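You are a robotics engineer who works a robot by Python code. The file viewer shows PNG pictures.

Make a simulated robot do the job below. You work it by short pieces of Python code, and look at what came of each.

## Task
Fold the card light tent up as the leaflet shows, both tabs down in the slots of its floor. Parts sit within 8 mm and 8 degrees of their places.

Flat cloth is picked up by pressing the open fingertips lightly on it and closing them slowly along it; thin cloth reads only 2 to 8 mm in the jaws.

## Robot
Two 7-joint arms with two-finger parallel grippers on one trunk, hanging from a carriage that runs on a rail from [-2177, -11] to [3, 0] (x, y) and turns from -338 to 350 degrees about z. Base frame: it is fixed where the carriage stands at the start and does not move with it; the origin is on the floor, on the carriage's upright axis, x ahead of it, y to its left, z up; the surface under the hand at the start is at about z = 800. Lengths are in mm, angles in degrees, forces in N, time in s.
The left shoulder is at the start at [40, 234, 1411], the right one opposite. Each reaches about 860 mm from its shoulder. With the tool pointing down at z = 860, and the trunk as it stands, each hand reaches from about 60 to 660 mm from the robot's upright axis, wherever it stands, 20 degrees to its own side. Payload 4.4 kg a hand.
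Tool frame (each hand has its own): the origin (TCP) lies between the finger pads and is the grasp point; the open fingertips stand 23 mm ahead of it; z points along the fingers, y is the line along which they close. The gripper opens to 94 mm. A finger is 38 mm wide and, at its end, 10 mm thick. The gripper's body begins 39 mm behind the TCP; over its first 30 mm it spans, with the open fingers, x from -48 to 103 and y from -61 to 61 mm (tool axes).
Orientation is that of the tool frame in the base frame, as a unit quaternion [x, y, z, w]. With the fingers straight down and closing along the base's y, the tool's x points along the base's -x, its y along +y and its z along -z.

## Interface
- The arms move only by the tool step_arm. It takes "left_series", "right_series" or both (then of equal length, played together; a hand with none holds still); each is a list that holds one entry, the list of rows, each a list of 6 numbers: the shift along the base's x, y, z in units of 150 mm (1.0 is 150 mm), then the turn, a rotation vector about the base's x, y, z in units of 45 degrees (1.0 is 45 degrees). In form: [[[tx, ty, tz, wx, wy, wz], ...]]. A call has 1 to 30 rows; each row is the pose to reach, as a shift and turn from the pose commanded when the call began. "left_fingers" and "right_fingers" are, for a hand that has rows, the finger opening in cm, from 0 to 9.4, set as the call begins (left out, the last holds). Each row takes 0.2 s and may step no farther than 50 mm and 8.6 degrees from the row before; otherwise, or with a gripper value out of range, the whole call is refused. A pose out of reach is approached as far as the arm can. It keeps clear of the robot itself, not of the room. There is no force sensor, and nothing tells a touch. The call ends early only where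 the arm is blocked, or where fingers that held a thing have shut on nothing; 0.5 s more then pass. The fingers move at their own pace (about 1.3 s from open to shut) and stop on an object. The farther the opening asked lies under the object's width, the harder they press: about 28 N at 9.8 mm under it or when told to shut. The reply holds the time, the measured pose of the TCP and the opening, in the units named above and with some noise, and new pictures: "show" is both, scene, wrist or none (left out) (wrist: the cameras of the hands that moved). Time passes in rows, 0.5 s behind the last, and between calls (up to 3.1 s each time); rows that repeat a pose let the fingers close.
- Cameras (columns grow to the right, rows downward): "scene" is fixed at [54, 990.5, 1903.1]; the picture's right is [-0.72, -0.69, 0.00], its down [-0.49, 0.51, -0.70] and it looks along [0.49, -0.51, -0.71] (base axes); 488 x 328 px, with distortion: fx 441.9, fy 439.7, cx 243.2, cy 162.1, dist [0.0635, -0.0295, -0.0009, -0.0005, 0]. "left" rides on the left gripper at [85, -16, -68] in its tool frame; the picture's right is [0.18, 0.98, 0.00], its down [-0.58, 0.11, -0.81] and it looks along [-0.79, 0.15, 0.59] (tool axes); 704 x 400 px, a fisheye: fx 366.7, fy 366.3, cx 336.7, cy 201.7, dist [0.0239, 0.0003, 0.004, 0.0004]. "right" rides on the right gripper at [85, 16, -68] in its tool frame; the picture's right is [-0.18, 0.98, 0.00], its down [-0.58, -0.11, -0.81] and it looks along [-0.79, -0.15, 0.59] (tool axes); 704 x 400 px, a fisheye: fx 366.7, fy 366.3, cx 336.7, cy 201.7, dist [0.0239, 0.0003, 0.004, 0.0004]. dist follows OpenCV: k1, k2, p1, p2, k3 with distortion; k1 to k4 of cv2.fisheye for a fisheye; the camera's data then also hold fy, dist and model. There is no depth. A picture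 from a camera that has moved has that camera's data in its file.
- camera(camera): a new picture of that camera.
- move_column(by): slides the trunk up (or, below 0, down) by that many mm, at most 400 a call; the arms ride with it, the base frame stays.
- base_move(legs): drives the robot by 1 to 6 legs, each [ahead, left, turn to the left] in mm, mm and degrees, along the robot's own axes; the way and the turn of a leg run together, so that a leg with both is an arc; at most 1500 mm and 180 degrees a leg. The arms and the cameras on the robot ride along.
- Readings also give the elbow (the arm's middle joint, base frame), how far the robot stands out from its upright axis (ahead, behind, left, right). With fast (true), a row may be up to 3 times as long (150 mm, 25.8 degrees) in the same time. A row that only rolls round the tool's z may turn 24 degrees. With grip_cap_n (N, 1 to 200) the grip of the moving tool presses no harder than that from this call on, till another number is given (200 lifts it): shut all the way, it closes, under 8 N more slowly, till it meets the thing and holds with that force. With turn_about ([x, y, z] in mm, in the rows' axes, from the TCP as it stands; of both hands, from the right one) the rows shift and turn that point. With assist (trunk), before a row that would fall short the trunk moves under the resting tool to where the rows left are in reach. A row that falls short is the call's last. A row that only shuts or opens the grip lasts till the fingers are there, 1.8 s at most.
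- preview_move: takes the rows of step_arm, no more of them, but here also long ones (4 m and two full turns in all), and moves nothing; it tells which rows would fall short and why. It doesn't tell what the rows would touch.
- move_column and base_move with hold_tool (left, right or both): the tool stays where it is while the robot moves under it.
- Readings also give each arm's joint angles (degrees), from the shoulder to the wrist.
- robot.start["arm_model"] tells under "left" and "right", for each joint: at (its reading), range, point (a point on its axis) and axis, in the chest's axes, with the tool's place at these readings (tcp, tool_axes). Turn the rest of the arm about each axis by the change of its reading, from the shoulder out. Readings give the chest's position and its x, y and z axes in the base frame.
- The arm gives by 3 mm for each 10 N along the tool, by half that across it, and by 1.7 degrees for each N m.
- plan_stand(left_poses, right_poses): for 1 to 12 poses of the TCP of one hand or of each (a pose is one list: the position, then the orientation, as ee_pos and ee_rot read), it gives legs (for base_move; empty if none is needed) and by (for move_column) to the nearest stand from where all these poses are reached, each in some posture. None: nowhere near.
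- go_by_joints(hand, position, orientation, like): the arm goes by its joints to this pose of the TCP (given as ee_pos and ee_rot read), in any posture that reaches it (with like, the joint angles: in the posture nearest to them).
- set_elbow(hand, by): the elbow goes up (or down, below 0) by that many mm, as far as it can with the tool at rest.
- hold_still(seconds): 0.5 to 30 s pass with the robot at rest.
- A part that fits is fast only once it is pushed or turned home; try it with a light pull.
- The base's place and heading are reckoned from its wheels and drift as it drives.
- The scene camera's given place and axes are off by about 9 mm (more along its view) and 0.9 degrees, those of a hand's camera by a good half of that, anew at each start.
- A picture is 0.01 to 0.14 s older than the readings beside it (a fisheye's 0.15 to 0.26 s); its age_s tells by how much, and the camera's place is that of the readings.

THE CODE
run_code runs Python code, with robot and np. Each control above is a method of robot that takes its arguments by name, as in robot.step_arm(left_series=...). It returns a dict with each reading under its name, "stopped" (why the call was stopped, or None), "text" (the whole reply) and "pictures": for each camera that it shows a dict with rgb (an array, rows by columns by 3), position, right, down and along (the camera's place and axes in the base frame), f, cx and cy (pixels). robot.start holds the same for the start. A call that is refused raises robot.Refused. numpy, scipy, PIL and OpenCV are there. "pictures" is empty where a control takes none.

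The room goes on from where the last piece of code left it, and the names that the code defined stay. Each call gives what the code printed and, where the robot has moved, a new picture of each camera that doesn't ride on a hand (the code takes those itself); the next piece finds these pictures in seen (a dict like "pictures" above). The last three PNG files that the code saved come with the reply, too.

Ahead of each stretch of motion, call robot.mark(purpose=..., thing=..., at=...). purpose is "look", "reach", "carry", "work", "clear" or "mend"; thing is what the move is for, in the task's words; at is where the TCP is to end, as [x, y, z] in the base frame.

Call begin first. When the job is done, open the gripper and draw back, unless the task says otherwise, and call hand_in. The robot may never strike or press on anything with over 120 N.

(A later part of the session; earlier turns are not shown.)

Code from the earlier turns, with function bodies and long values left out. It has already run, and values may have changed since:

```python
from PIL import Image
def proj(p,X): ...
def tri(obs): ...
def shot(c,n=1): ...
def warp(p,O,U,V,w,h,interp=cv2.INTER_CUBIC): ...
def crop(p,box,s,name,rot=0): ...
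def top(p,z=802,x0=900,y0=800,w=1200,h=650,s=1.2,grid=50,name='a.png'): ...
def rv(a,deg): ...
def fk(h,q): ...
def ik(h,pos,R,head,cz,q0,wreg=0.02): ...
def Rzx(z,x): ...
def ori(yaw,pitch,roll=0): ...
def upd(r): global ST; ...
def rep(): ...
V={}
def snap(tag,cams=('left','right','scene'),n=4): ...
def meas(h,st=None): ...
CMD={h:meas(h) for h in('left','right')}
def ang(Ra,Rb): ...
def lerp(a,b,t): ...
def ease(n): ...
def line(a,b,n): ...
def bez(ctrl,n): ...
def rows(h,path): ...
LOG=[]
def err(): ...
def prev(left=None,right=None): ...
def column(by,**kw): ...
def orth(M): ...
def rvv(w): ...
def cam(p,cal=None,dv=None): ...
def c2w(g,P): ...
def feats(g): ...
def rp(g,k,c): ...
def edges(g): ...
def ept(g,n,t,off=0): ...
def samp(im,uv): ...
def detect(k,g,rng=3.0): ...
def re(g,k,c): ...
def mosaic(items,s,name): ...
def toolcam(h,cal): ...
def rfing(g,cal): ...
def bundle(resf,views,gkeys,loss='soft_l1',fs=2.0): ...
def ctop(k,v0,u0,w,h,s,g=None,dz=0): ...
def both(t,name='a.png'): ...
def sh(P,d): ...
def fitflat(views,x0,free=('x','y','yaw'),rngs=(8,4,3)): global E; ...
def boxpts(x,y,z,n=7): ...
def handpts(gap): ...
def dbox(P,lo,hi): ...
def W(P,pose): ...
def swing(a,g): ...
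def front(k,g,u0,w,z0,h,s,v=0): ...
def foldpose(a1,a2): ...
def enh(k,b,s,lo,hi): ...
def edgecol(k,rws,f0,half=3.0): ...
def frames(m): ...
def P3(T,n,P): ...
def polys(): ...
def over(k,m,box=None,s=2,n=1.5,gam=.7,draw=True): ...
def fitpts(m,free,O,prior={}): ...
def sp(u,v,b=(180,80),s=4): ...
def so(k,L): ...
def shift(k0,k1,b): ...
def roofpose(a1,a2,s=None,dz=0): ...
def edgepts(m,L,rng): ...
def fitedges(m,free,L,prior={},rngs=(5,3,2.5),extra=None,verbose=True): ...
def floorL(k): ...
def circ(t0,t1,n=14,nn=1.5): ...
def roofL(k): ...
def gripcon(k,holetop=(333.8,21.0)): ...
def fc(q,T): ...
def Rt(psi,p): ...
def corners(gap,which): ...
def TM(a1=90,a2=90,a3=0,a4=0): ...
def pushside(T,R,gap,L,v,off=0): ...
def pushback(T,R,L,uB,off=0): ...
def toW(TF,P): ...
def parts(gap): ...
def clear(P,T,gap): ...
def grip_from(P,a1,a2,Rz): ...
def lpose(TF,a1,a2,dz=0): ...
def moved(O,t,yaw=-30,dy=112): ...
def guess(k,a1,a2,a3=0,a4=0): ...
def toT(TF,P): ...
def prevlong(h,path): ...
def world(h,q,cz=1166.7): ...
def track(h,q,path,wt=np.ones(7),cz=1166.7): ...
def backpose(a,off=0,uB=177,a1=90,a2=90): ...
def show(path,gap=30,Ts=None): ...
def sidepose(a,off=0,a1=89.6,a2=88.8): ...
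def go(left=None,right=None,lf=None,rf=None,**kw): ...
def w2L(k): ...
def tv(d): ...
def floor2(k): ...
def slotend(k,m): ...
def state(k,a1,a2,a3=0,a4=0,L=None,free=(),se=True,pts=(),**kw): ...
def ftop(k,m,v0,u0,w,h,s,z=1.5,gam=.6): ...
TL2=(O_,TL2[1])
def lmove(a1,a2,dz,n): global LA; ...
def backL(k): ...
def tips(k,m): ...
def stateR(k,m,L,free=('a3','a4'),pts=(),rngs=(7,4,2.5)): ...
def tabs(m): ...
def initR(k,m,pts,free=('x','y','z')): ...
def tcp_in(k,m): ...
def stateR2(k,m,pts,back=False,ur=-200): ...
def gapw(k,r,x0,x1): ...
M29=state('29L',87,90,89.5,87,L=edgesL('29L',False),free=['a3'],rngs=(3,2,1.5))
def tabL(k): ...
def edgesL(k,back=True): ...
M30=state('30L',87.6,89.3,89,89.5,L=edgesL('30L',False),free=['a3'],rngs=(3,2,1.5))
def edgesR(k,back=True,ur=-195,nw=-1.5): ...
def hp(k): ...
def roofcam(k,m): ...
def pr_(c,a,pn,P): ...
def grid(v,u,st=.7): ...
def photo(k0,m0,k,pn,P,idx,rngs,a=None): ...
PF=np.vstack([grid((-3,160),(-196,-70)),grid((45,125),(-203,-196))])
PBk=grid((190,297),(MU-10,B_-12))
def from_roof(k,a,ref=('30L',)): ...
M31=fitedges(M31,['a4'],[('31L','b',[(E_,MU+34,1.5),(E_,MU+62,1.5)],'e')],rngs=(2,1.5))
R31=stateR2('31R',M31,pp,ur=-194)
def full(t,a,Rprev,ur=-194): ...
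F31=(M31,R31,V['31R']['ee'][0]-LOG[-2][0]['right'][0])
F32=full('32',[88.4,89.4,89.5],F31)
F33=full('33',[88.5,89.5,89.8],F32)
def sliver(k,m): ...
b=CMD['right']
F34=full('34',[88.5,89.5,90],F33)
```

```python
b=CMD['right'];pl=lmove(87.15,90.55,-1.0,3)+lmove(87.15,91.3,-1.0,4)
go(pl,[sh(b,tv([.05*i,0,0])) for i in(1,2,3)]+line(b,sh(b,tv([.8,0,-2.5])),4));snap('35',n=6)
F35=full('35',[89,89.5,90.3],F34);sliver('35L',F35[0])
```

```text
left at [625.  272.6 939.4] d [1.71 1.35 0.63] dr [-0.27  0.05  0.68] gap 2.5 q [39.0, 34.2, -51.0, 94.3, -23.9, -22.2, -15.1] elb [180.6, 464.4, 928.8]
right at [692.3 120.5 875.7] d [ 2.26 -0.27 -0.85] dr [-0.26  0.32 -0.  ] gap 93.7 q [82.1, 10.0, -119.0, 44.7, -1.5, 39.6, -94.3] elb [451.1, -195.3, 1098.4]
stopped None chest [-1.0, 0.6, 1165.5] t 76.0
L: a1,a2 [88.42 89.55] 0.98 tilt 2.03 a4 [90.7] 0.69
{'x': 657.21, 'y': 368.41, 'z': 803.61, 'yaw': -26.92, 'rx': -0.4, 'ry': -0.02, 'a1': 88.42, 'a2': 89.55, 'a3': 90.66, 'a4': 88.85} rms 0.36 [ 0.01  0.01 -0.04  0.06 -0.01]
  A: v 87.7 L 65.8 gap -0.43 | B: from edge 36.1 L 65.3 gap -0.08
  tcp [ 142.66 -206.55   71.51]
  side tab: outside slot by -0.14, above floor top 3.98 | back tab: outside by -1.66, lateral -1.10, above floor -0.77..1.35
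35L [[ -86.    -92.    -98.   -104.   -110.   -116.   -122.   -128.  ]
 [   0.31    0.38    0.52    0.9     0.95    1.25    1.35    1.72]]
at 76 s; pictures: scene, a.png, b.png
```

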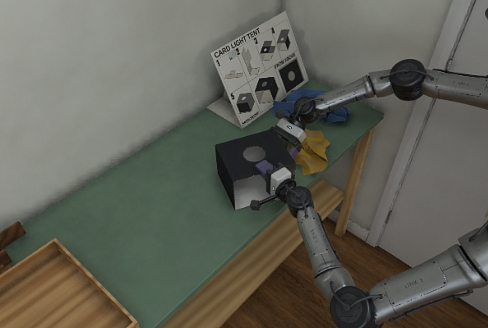

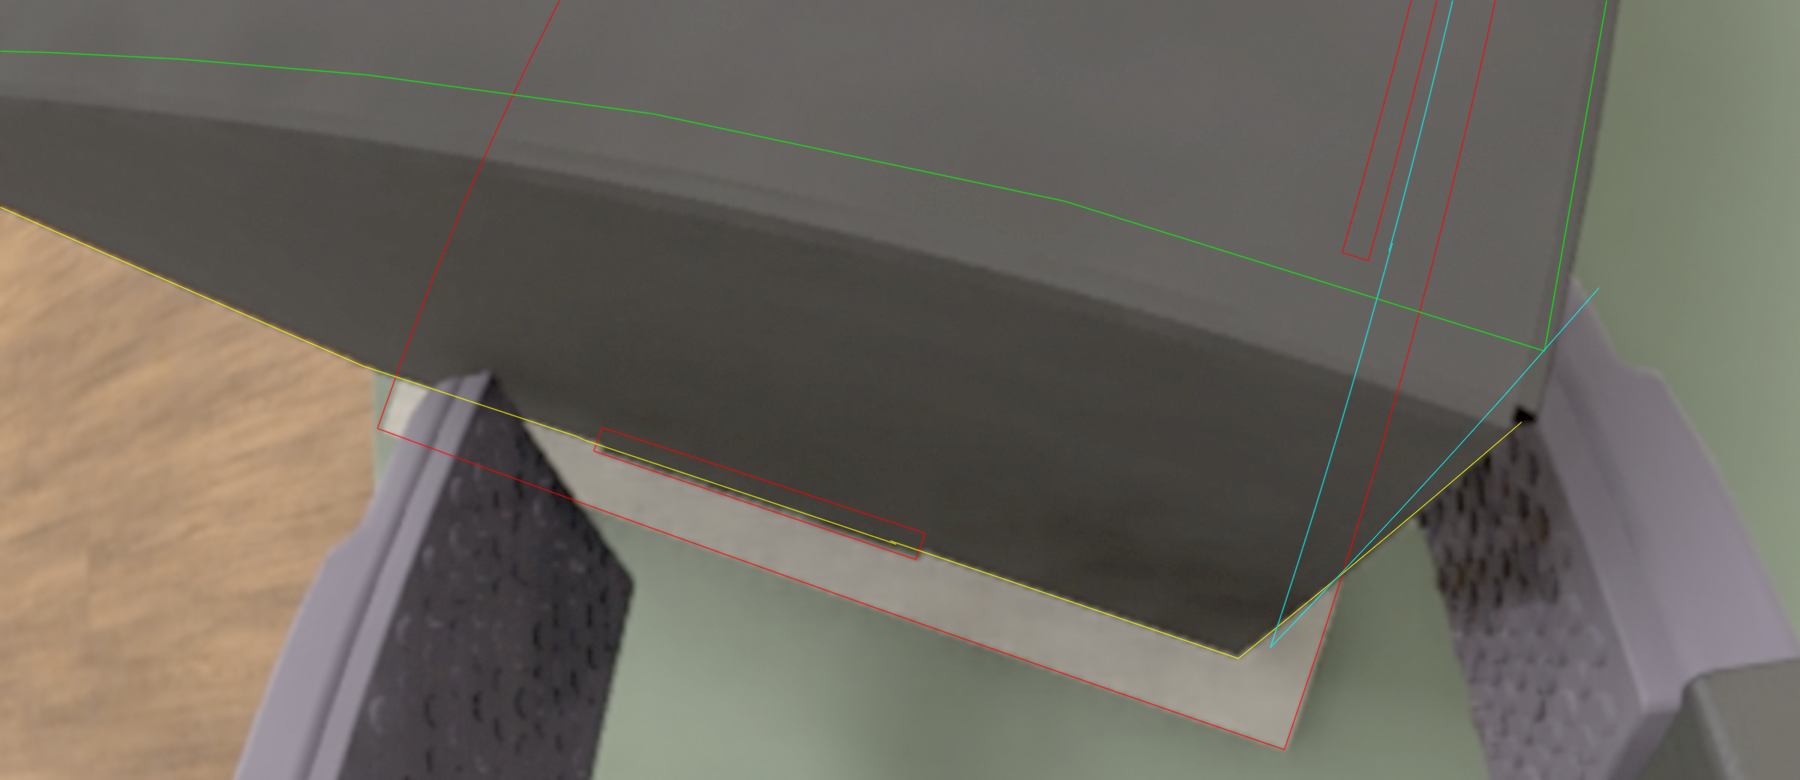

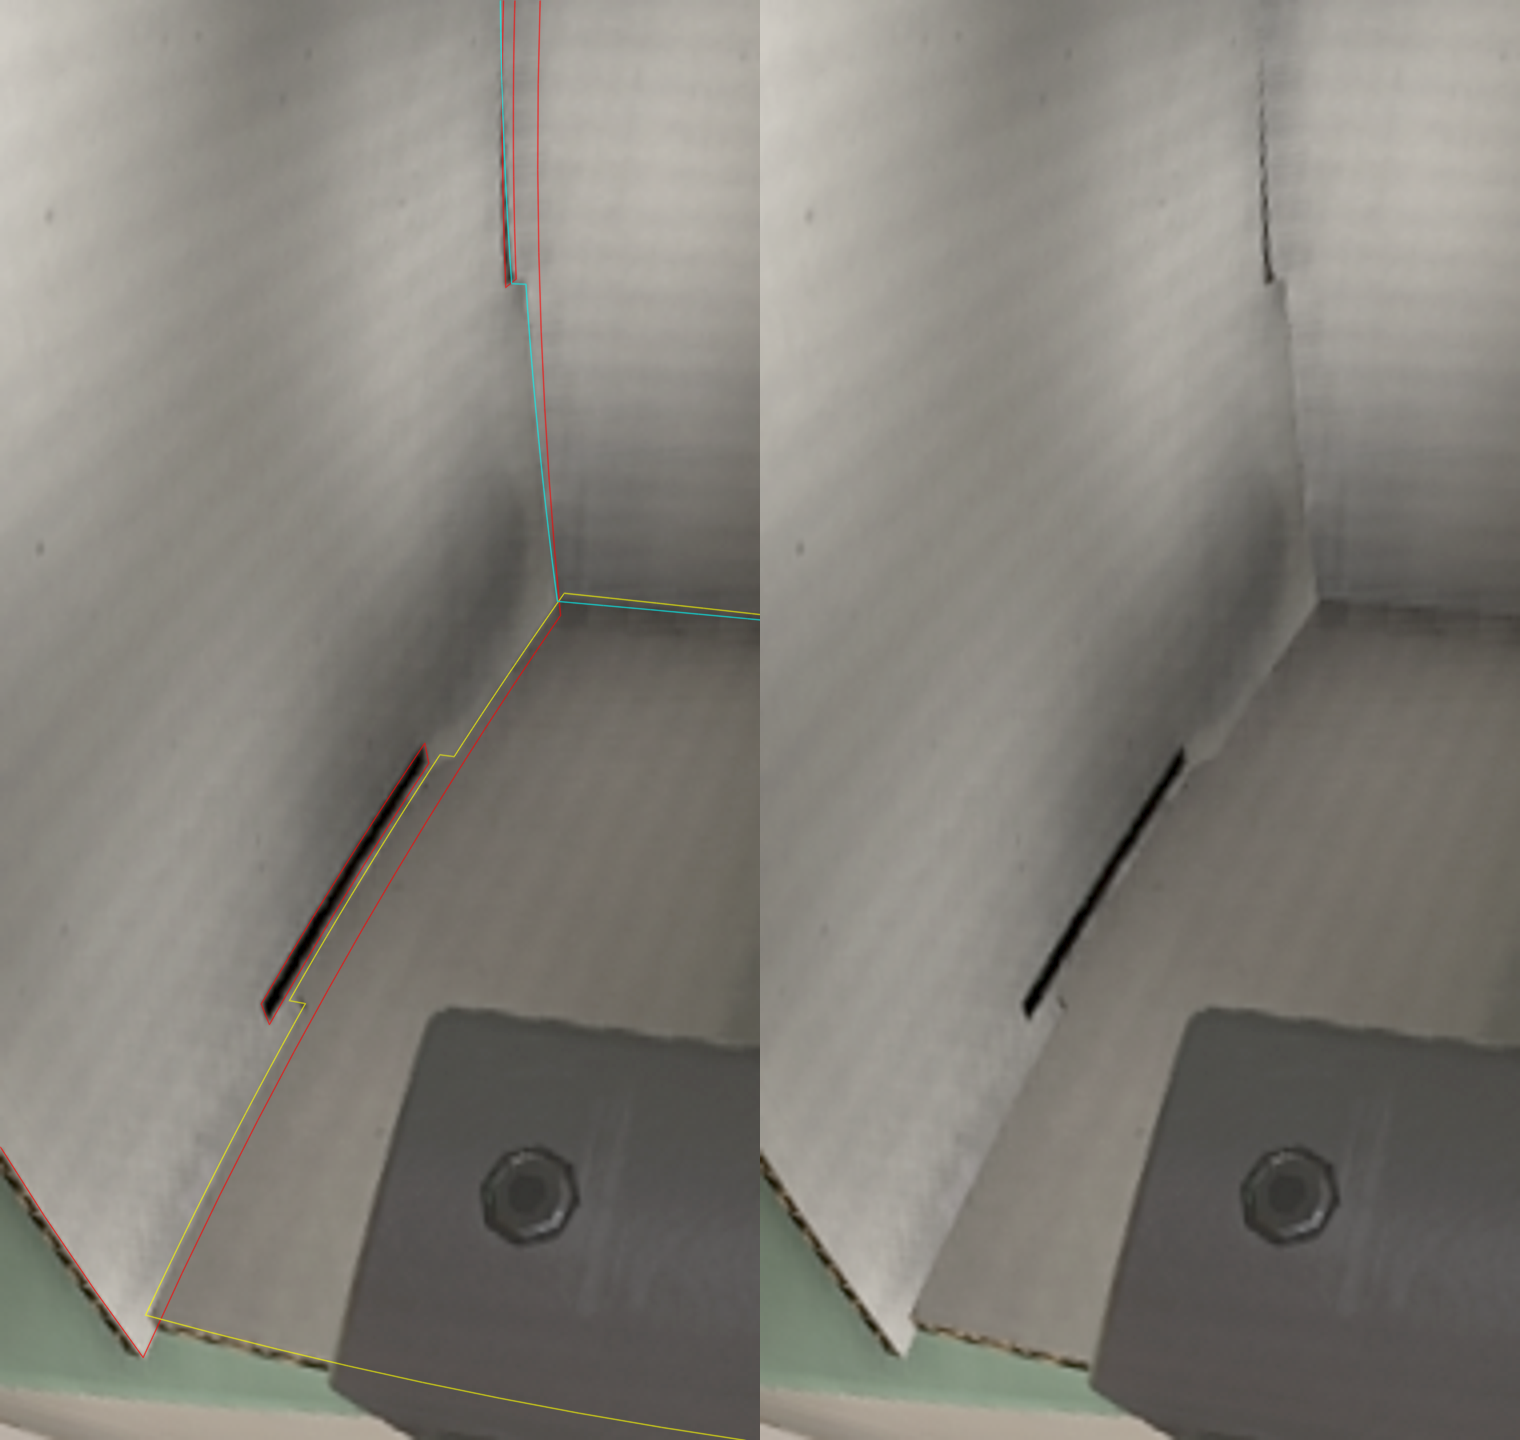

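```python
robot.mark(purpose='mend',thing='card light tent: free the back tab from the edge of its slot',at=lpose(TL2,86.7,90.8,-1)[0].tolist())
b=CMD['right'];go(lmove(86.75,90.75,-1.0,5),line(b,sh(b,tv([0,-.5,2.8])),5));snap('36',n=6)
F36=full('36',[88.3,89.4,90],F35);sliver('36L',F36[0])
```

```text
left at [624.7 273.  939.8] d [ 0.95  0.87 -0.67] dr [ 0.24 -0.35  0.67] gap 2.5 q [39.0, 34.3, -50.9, 94.4, -23.7, -22.2, -15.0] elb [179.3, 465.4, 927.4]
right at [691.1 121.3 880.5] d [1.29 0.98 1.15] dr [-0.26  0.24  0.14] gap 93.7 q [82.6, 10.4, -119.2, 45.6, -1.6, 39.1, -93.8] elb [452.6, -197.1, 1102.6]
stopped None chest [-1.0, 0.4, 1165.4] t 77.3
L: a1,a2 [88.53 89.38] 0.99 tilt 2.09 a4 [87.65] 0.76
{'x': 656.6, 'y': 370.87, 'z': 805.64, 'yaw': -26.79, 'rx': -0.45, 'ry': -0.01, 'a1': 88.53, 'a2': 89.38, 'a3': 89.5, 'a4': 87.77} rms 0.29 [-0.02  0.16 -0.1   0.06 -0.21 -0.03]
  A: v 88.8 L 64.7 gap -0.40 | B: from edge 34.5 L 64.1 gap -0.08
  tcp [ 143.71 -208.34   72.95]
  side tab: outside slot by 3.01, above floor top 4.32 | back tab: outside by 5.59, lateral -1.50, above floor -0.57..1.62
36L [[ -86.    -92.    -98.   -104.   -110.   -116.   -122.   -128.  ]
 [   2.79    2.74    2.92    2.55    2.83    2.63    2.54    2.51]]
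at 77 s; pictures: scene, a.png, b.png
```

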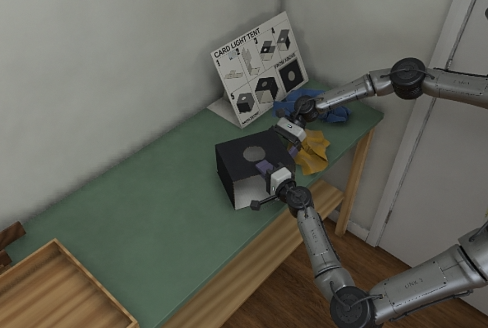

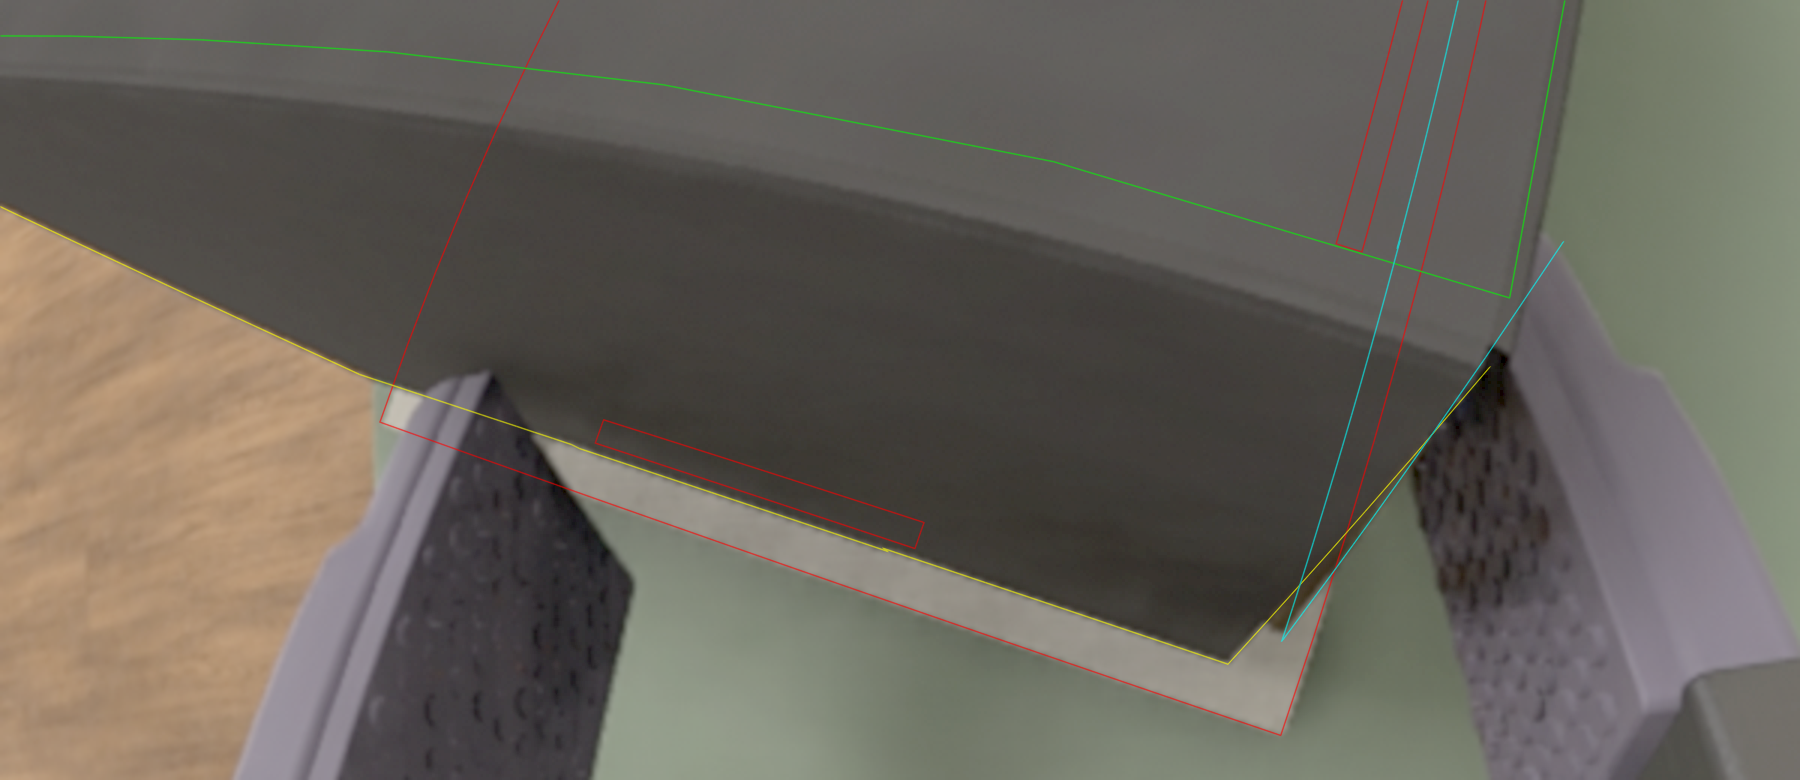

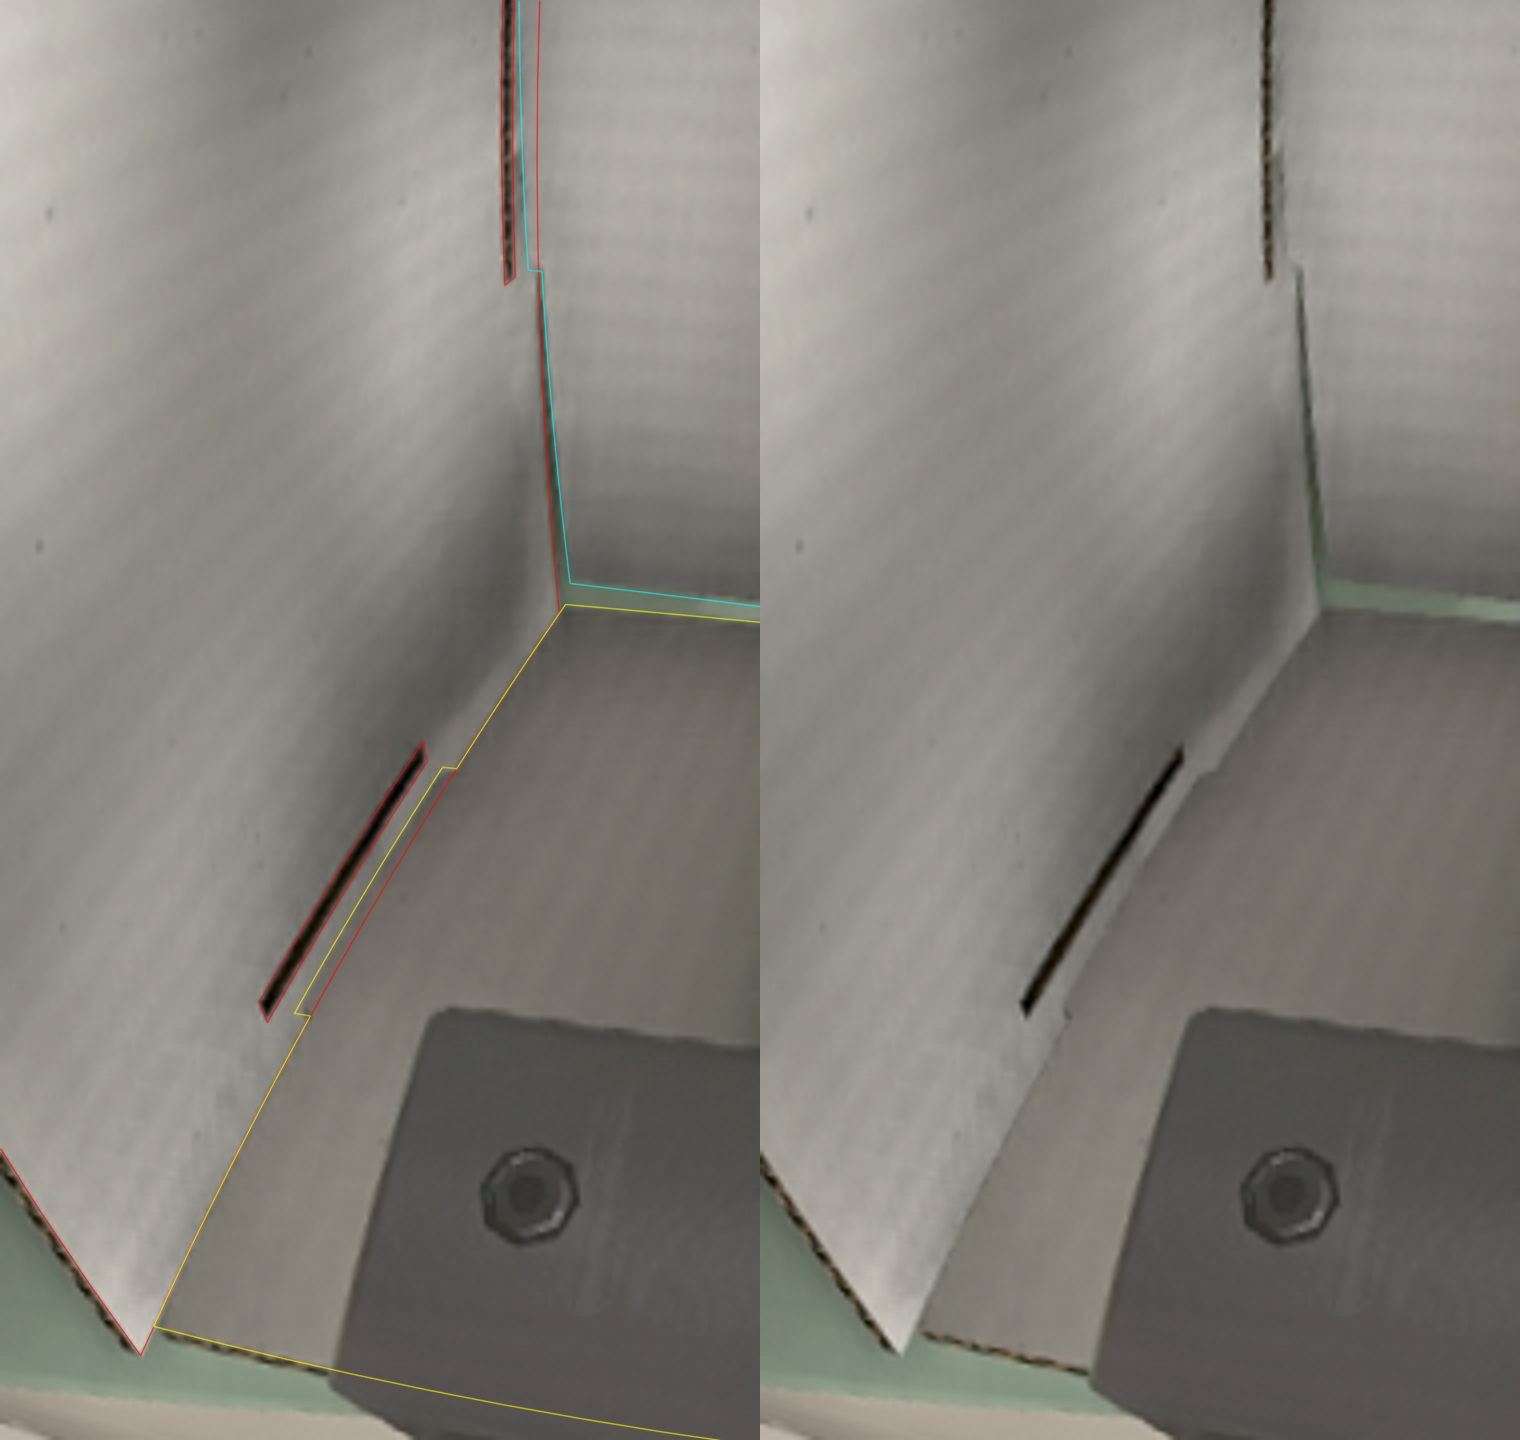

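```python
robot.mark(purpose='work',thing='card light tent: back tab down into its slot',at=lpose(TL2,87,91.1,-1)[0].tolist())
b=CMD['right'];b2=sh(b,tv([-.3,0,-1.5]));pl=lmove(87.0,91.1,-1.0,2);pl+=[pl[-1]]*7
go(pl,line(b,b2,2)+[lerp(b2,sh(b2,tv([-4.2,0,-.8])),t) for t in np.arange(1,8)/7]);snap('37',n=6)
F37=full('37',[88.6,89.5,90],F36);sliver('37L',F37[0])
```

```text
left at [623.6 273.5 941.1] d [0.14 1.92 1.71] dr [-0.07 -0.1   0.57] gap 2.5 q [39.1, 34.5, -51.2, 94.5, -23.6, -22.1, -15.1] elb [178.9, 465.1, 928.1]
right at [688.2 120.1 878.5] d [ 2.4  -2.27  1.45] dr [-0.04  0.19 -0.45] gap 93.7 q [82.6, 10.7, -119.0, 46.6, -1.7, 38.0, -93.8] elb [450.1, -200.1, 1103.1]
stopped None chest [-0.6, 0.2, 1165.4] t 79.3
L: a1,a2 [88.47 89.5 ] 0.99 tilt 2.03 a4 [87.67] 0.74
{'x': 654.93, 'y': 370.22, 'z': 806.06, 'yaw': -27.1, 'rx': -0.39, 'ry': 0.16, 'a1': 88.47, 'a2': 89.5, 'a3': 89.6, 'a4': 87.76} rms 0.32 [ 0.06  0.03 -0.16  0.07 -0.14  0.28]
  A: v 88.7 L 66.0 gap -0.38 | B: from edge 34.2 L 65.2 gap -0.08
  tcp [ 143.61 -208.28   71.53]
  side tab: outside slot by 2.50, above floor top 4.08 | back tab: outside by 5.54, lateral -1.22, above floor -0.66..1.47
37L [[ -86.    -92.    -98.   -104.   -110.   -116.   -122.   -128.  ]
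 [   2.69    2.62    2.97    2.46    2.78    2.73    2.88    2.6 ]]
at 79 s; pictures: scene, a.png, b.png
```

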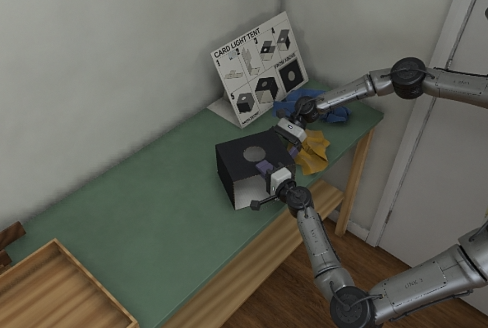

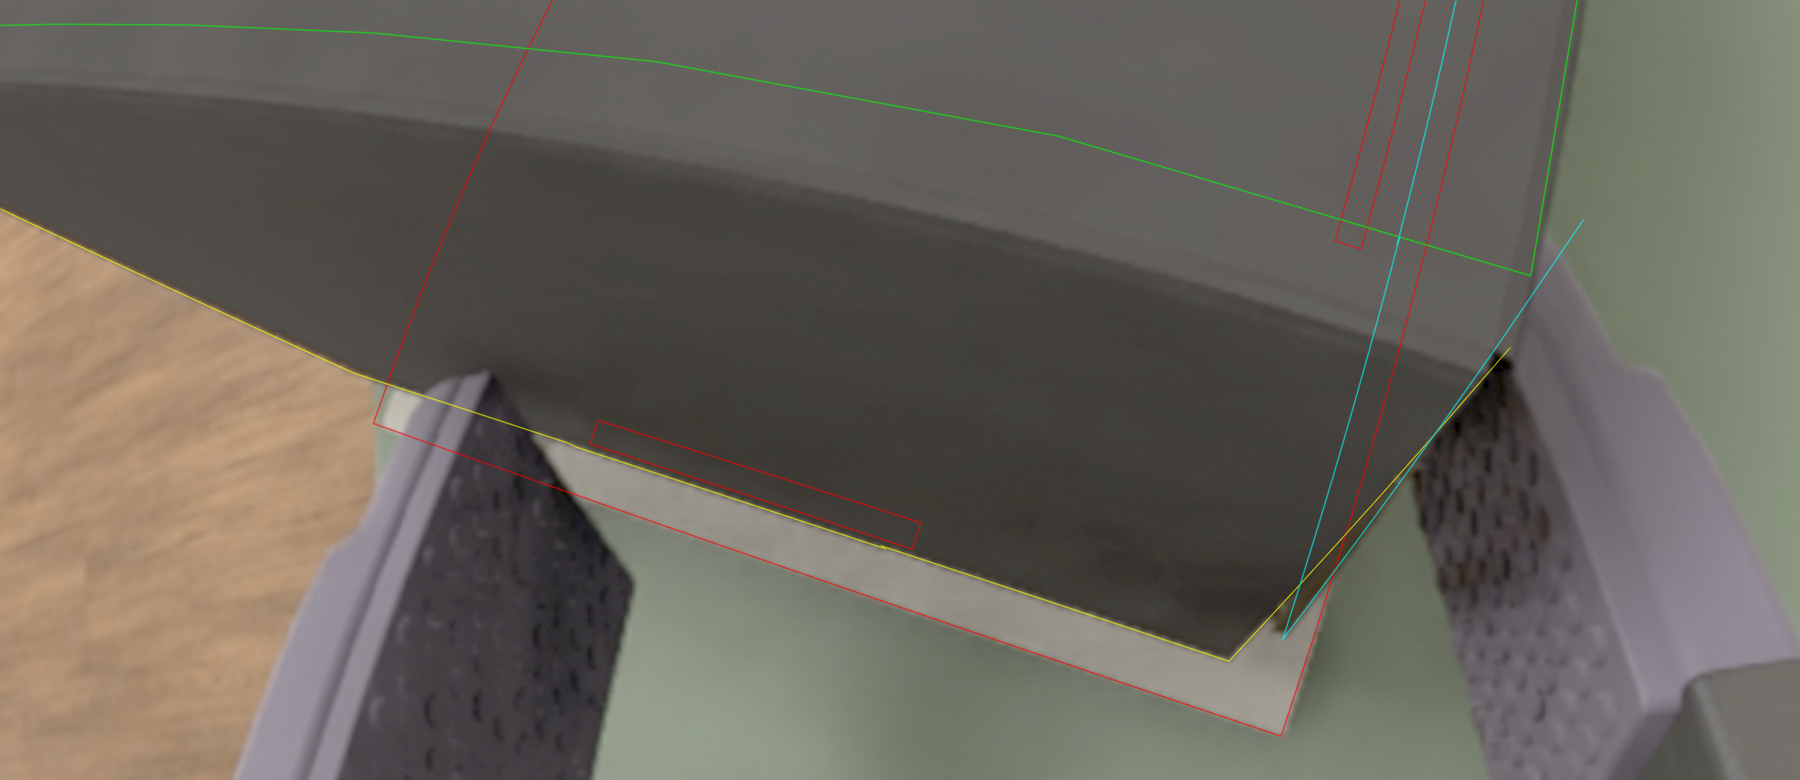

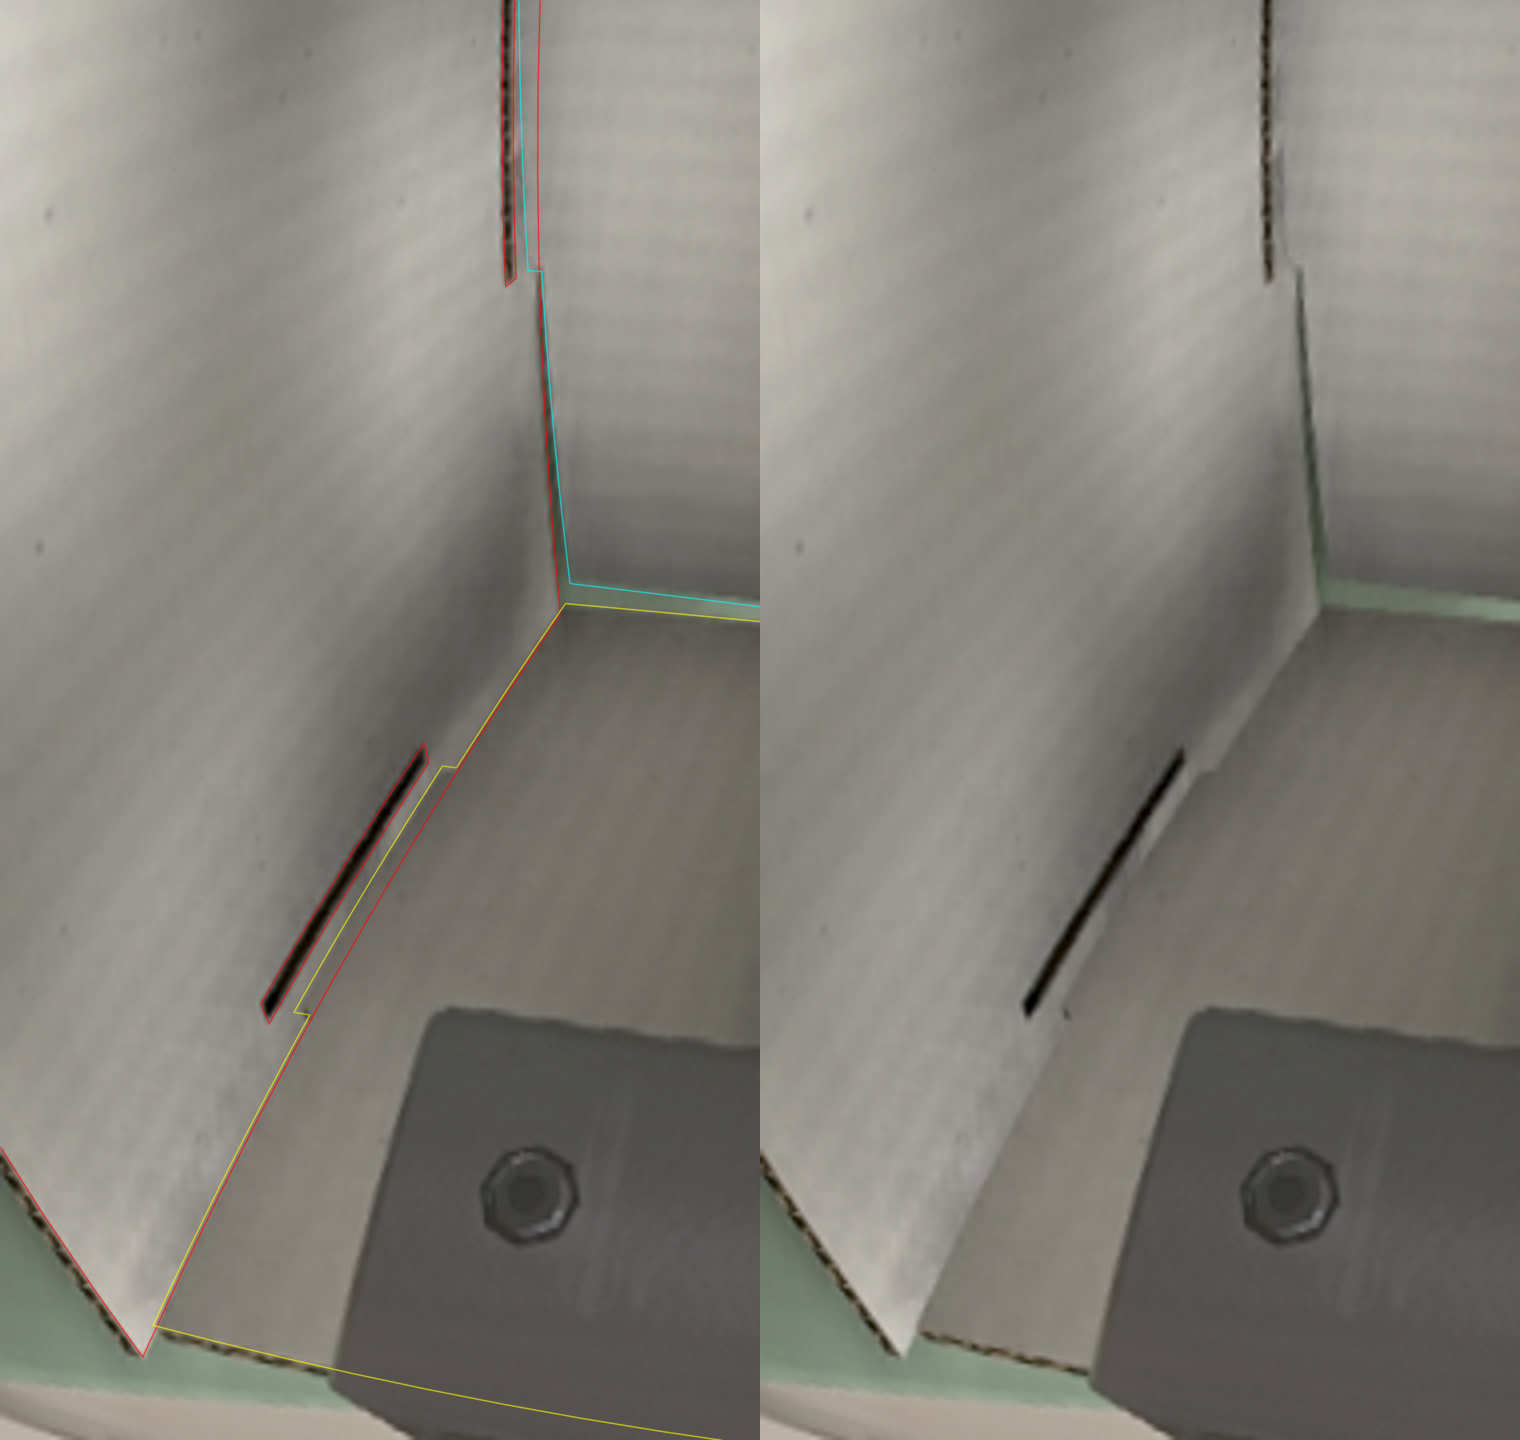

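```python
b=CMD['right'];b2=sh(b,tv([-.3,0,1.3]));pl=lmove(86.9,90.92,-1.0,4);pl+=[pl[-1]]*3
go(pl,line(b,b2,4)+line(b2,sh(b2,tv([-1.4,0,0])),3));snap('38',n=6)
F38=full('38',[88.6,89.5,90],F37);sliver('38L',F38[0])
```

```text
left at [622.6 274.8 941.1] d [-0.98  3.    1.2 ] dr [ 0.14 -0.06  0.16] gap 2.5 q [39.1, 34.7, -51.2, 94.5, -23.5, -21.8, -15.0] elb [176.8, 466.5, 928.8]
right at [687.9 119.9 878.5] d [ 3.61 -3.24  0.15] dr [-0.15  0.24 -0.7 ] gap 93.7 q [82.9, 11.1, -119.1, 47.7, -1.8, 37.2, -93.5] elb [450.3, -202.9, 1103.3]
stopped None chest [-0.8, 0.4, 1165.5] t 80.9
L: a1,a2 [88.3  89.59] 0.99 tilt 2.11 a4 [88.54] 0.75
{'x': 655.92, 'y': 370.33, 'z': 805.11, 'yaw': -27.3, 'rx': -0.37, 'ry': 0.14, 'a1': 88.3, 'a2': 89.59, 'a3': 89.58, 'a4': 88.51} rms 0.15 [ 0.04  0.   -0.05  0.08 -0.03 -0.09]
  A: v 87.9 L 64.7 gap -0.17 | B: from edge 34.0 L 64.0 gap -0.08
  tcp [ 142.75 -208.14   73.07]
  side tab: outside slot by 2.34, above floor top 4.36 | back tab: outside by 3.48, lateral -1.01, above floor -0.63..1.58
38L [[ -86.    -92.    -98.   -104.   -110.   -116.   -122.   -128.  ]
 [   2.8     2.78    2.99    2.88    3.      3.36    3.01    3.24]]
at 81 s; pictures: scene, a.png, b.png
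```

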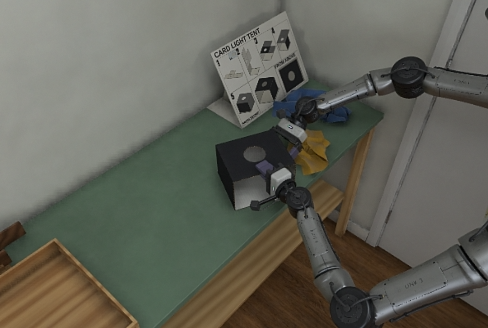

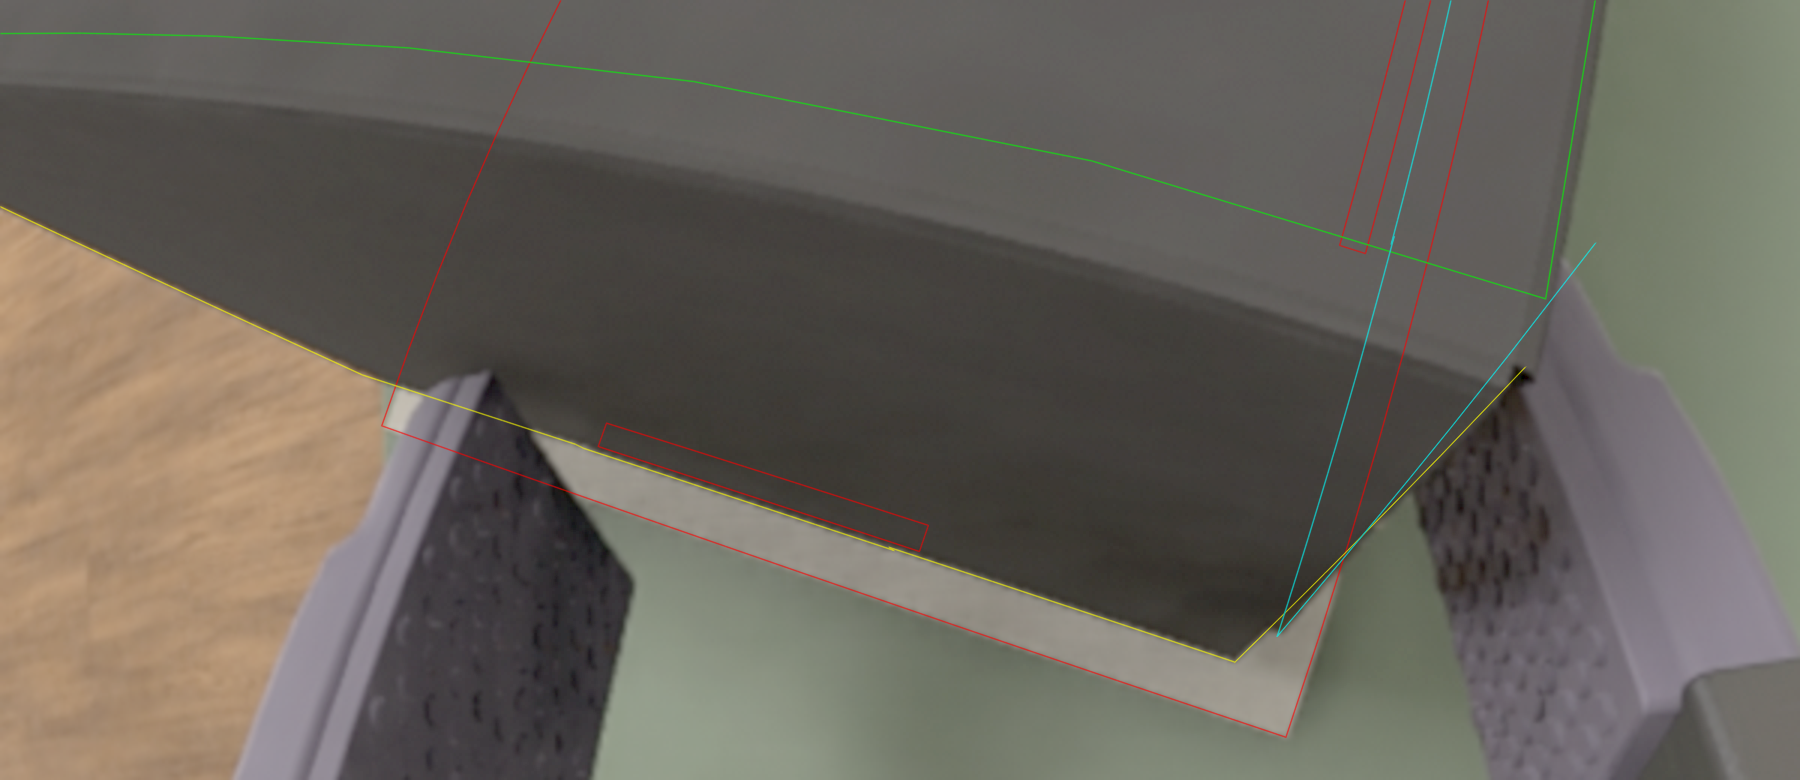

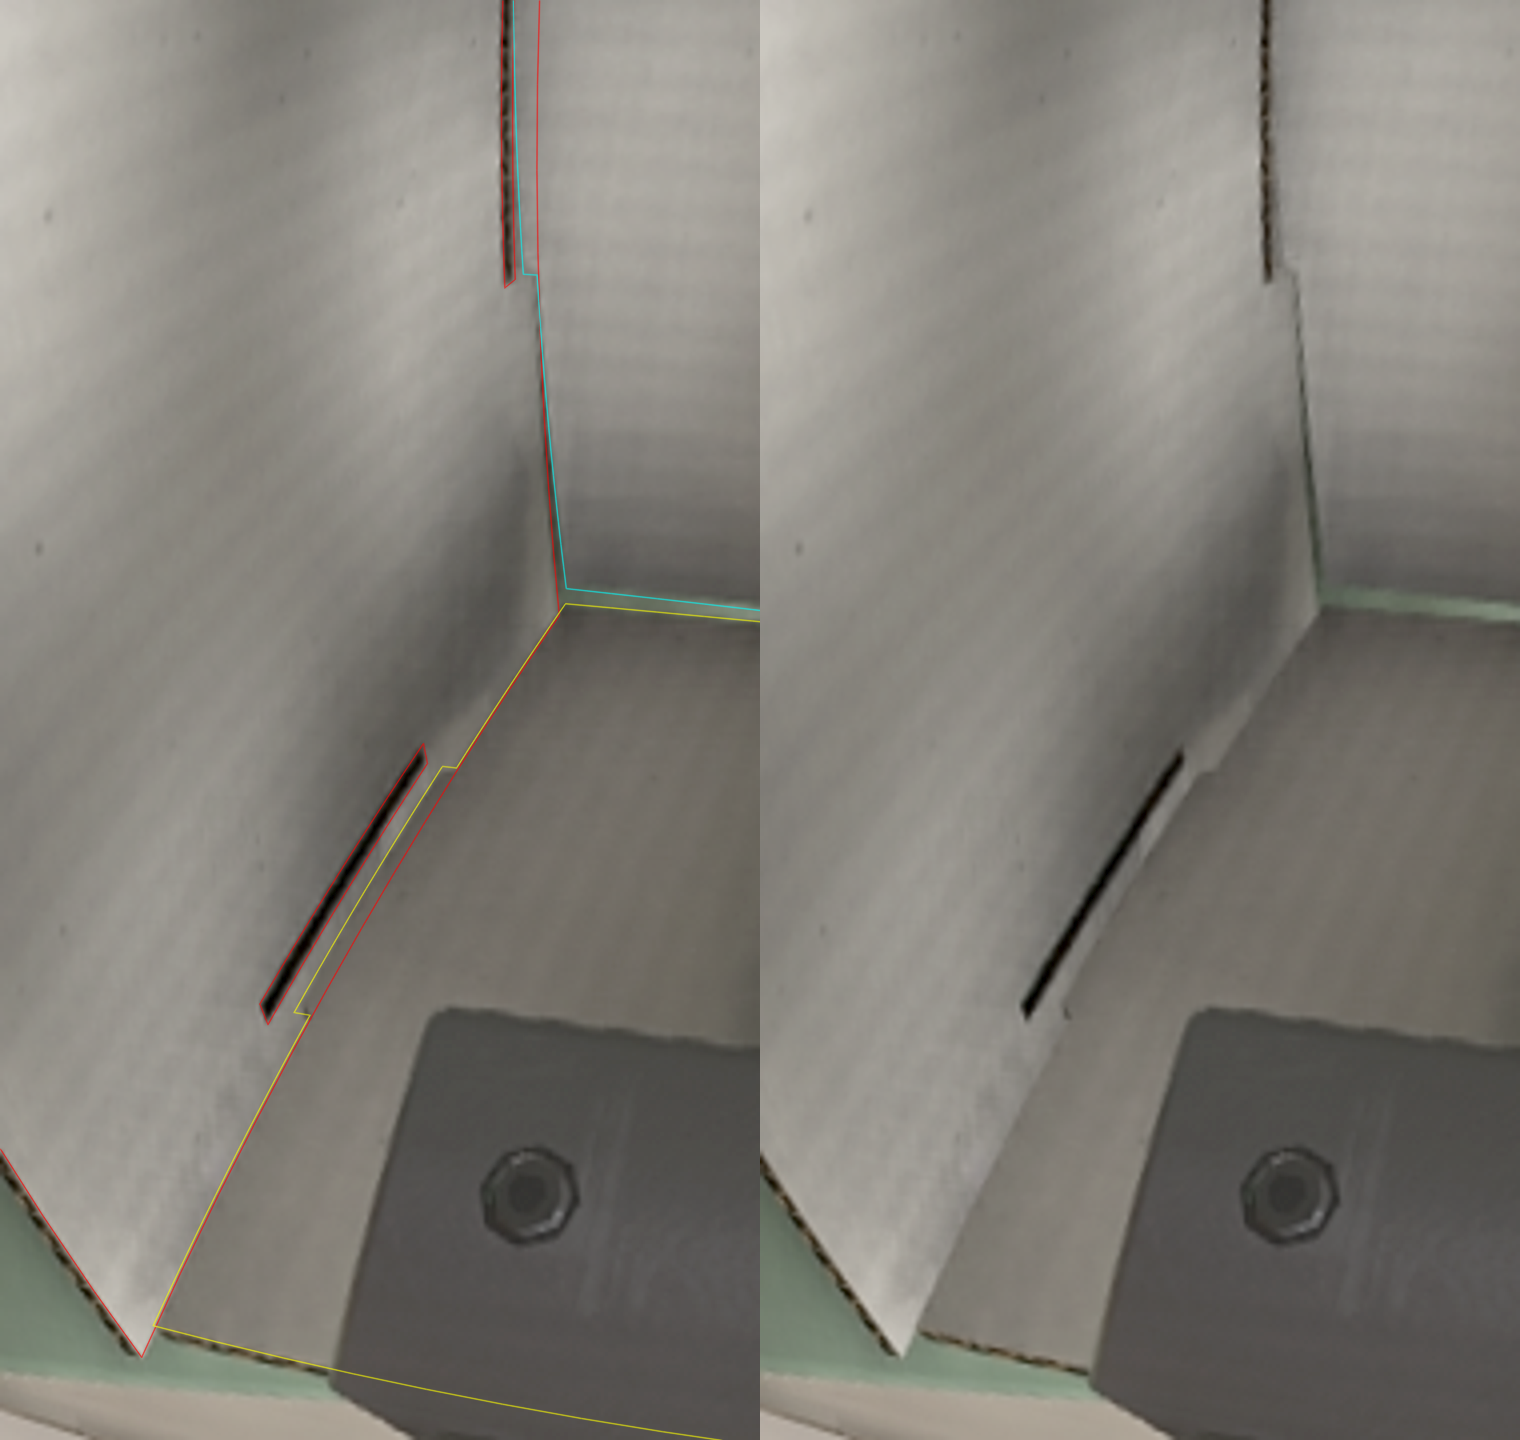

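```python
b=CMD['right'];go(right=[sh(b,tv([-2.0*t,0,0])) for t in np.arange(1,6)/5]);snap('39',n=6)
F39=full('39',[88.5,89.6,89.8],F38);sliver('39L',F39[0])
```

```text
left at [622.5 275.  941.1] d [-1.08  3.2   1.2 ] dr [ 0.12 -0.17  0.15] gap 2.5 q [39.1, 34.8, -51.2, 94.6, -23.4, -21.8, -15.0] elb [176.8, 466.5, 928.8]
right at [687.5 120.2 878.6] d [ 5.   -3.85  0.25] dr [-0.33  0.28 -0.77] gap 93.7 q [82.9, 11.1, -119.1, 47.9, -1.8, 37.0, -93.3] elb [450.3, -202.9, 1103.3]
stopped None chest [-0.8, 0.3, 1165.4] t 82.0
L: a1,a2 [88.35 89.57] 0.99 tilt 2.08 a4 [88.66] 0.77
{'x': 656.24, 'y': 370.51, 'z': 805.26, 'yaw': -27.44, 'rx': -0.37, 'ry': 0.14, 'a1': 88.35, 'a2': 89.57, 'a3': 89.52, 'a4': 88.74} rms 0.13 [-0.02  0.02 -0.06  0.03  0.01]
  A: v 87.6 L 64.6 gap -0.41 | B: from edge 34.3 L 64.0 gap -0.08
  tcp [ 142.52 -208.03   73.05]
  side tab: outside slot by 2.53, above floor top 4.26 | back tab: outside by 3.19, lateral -1.06, above floor -0.68..1.50
39L [[ -86.    -92.    -98.   -104.   -110.   -116.   -122.   -128.  ]
 [   2.81    2.84    2.91    2.68    2.75    3.26    2.9     3.13]]
at 82 s; pictures: scene, a.png, b.png
```

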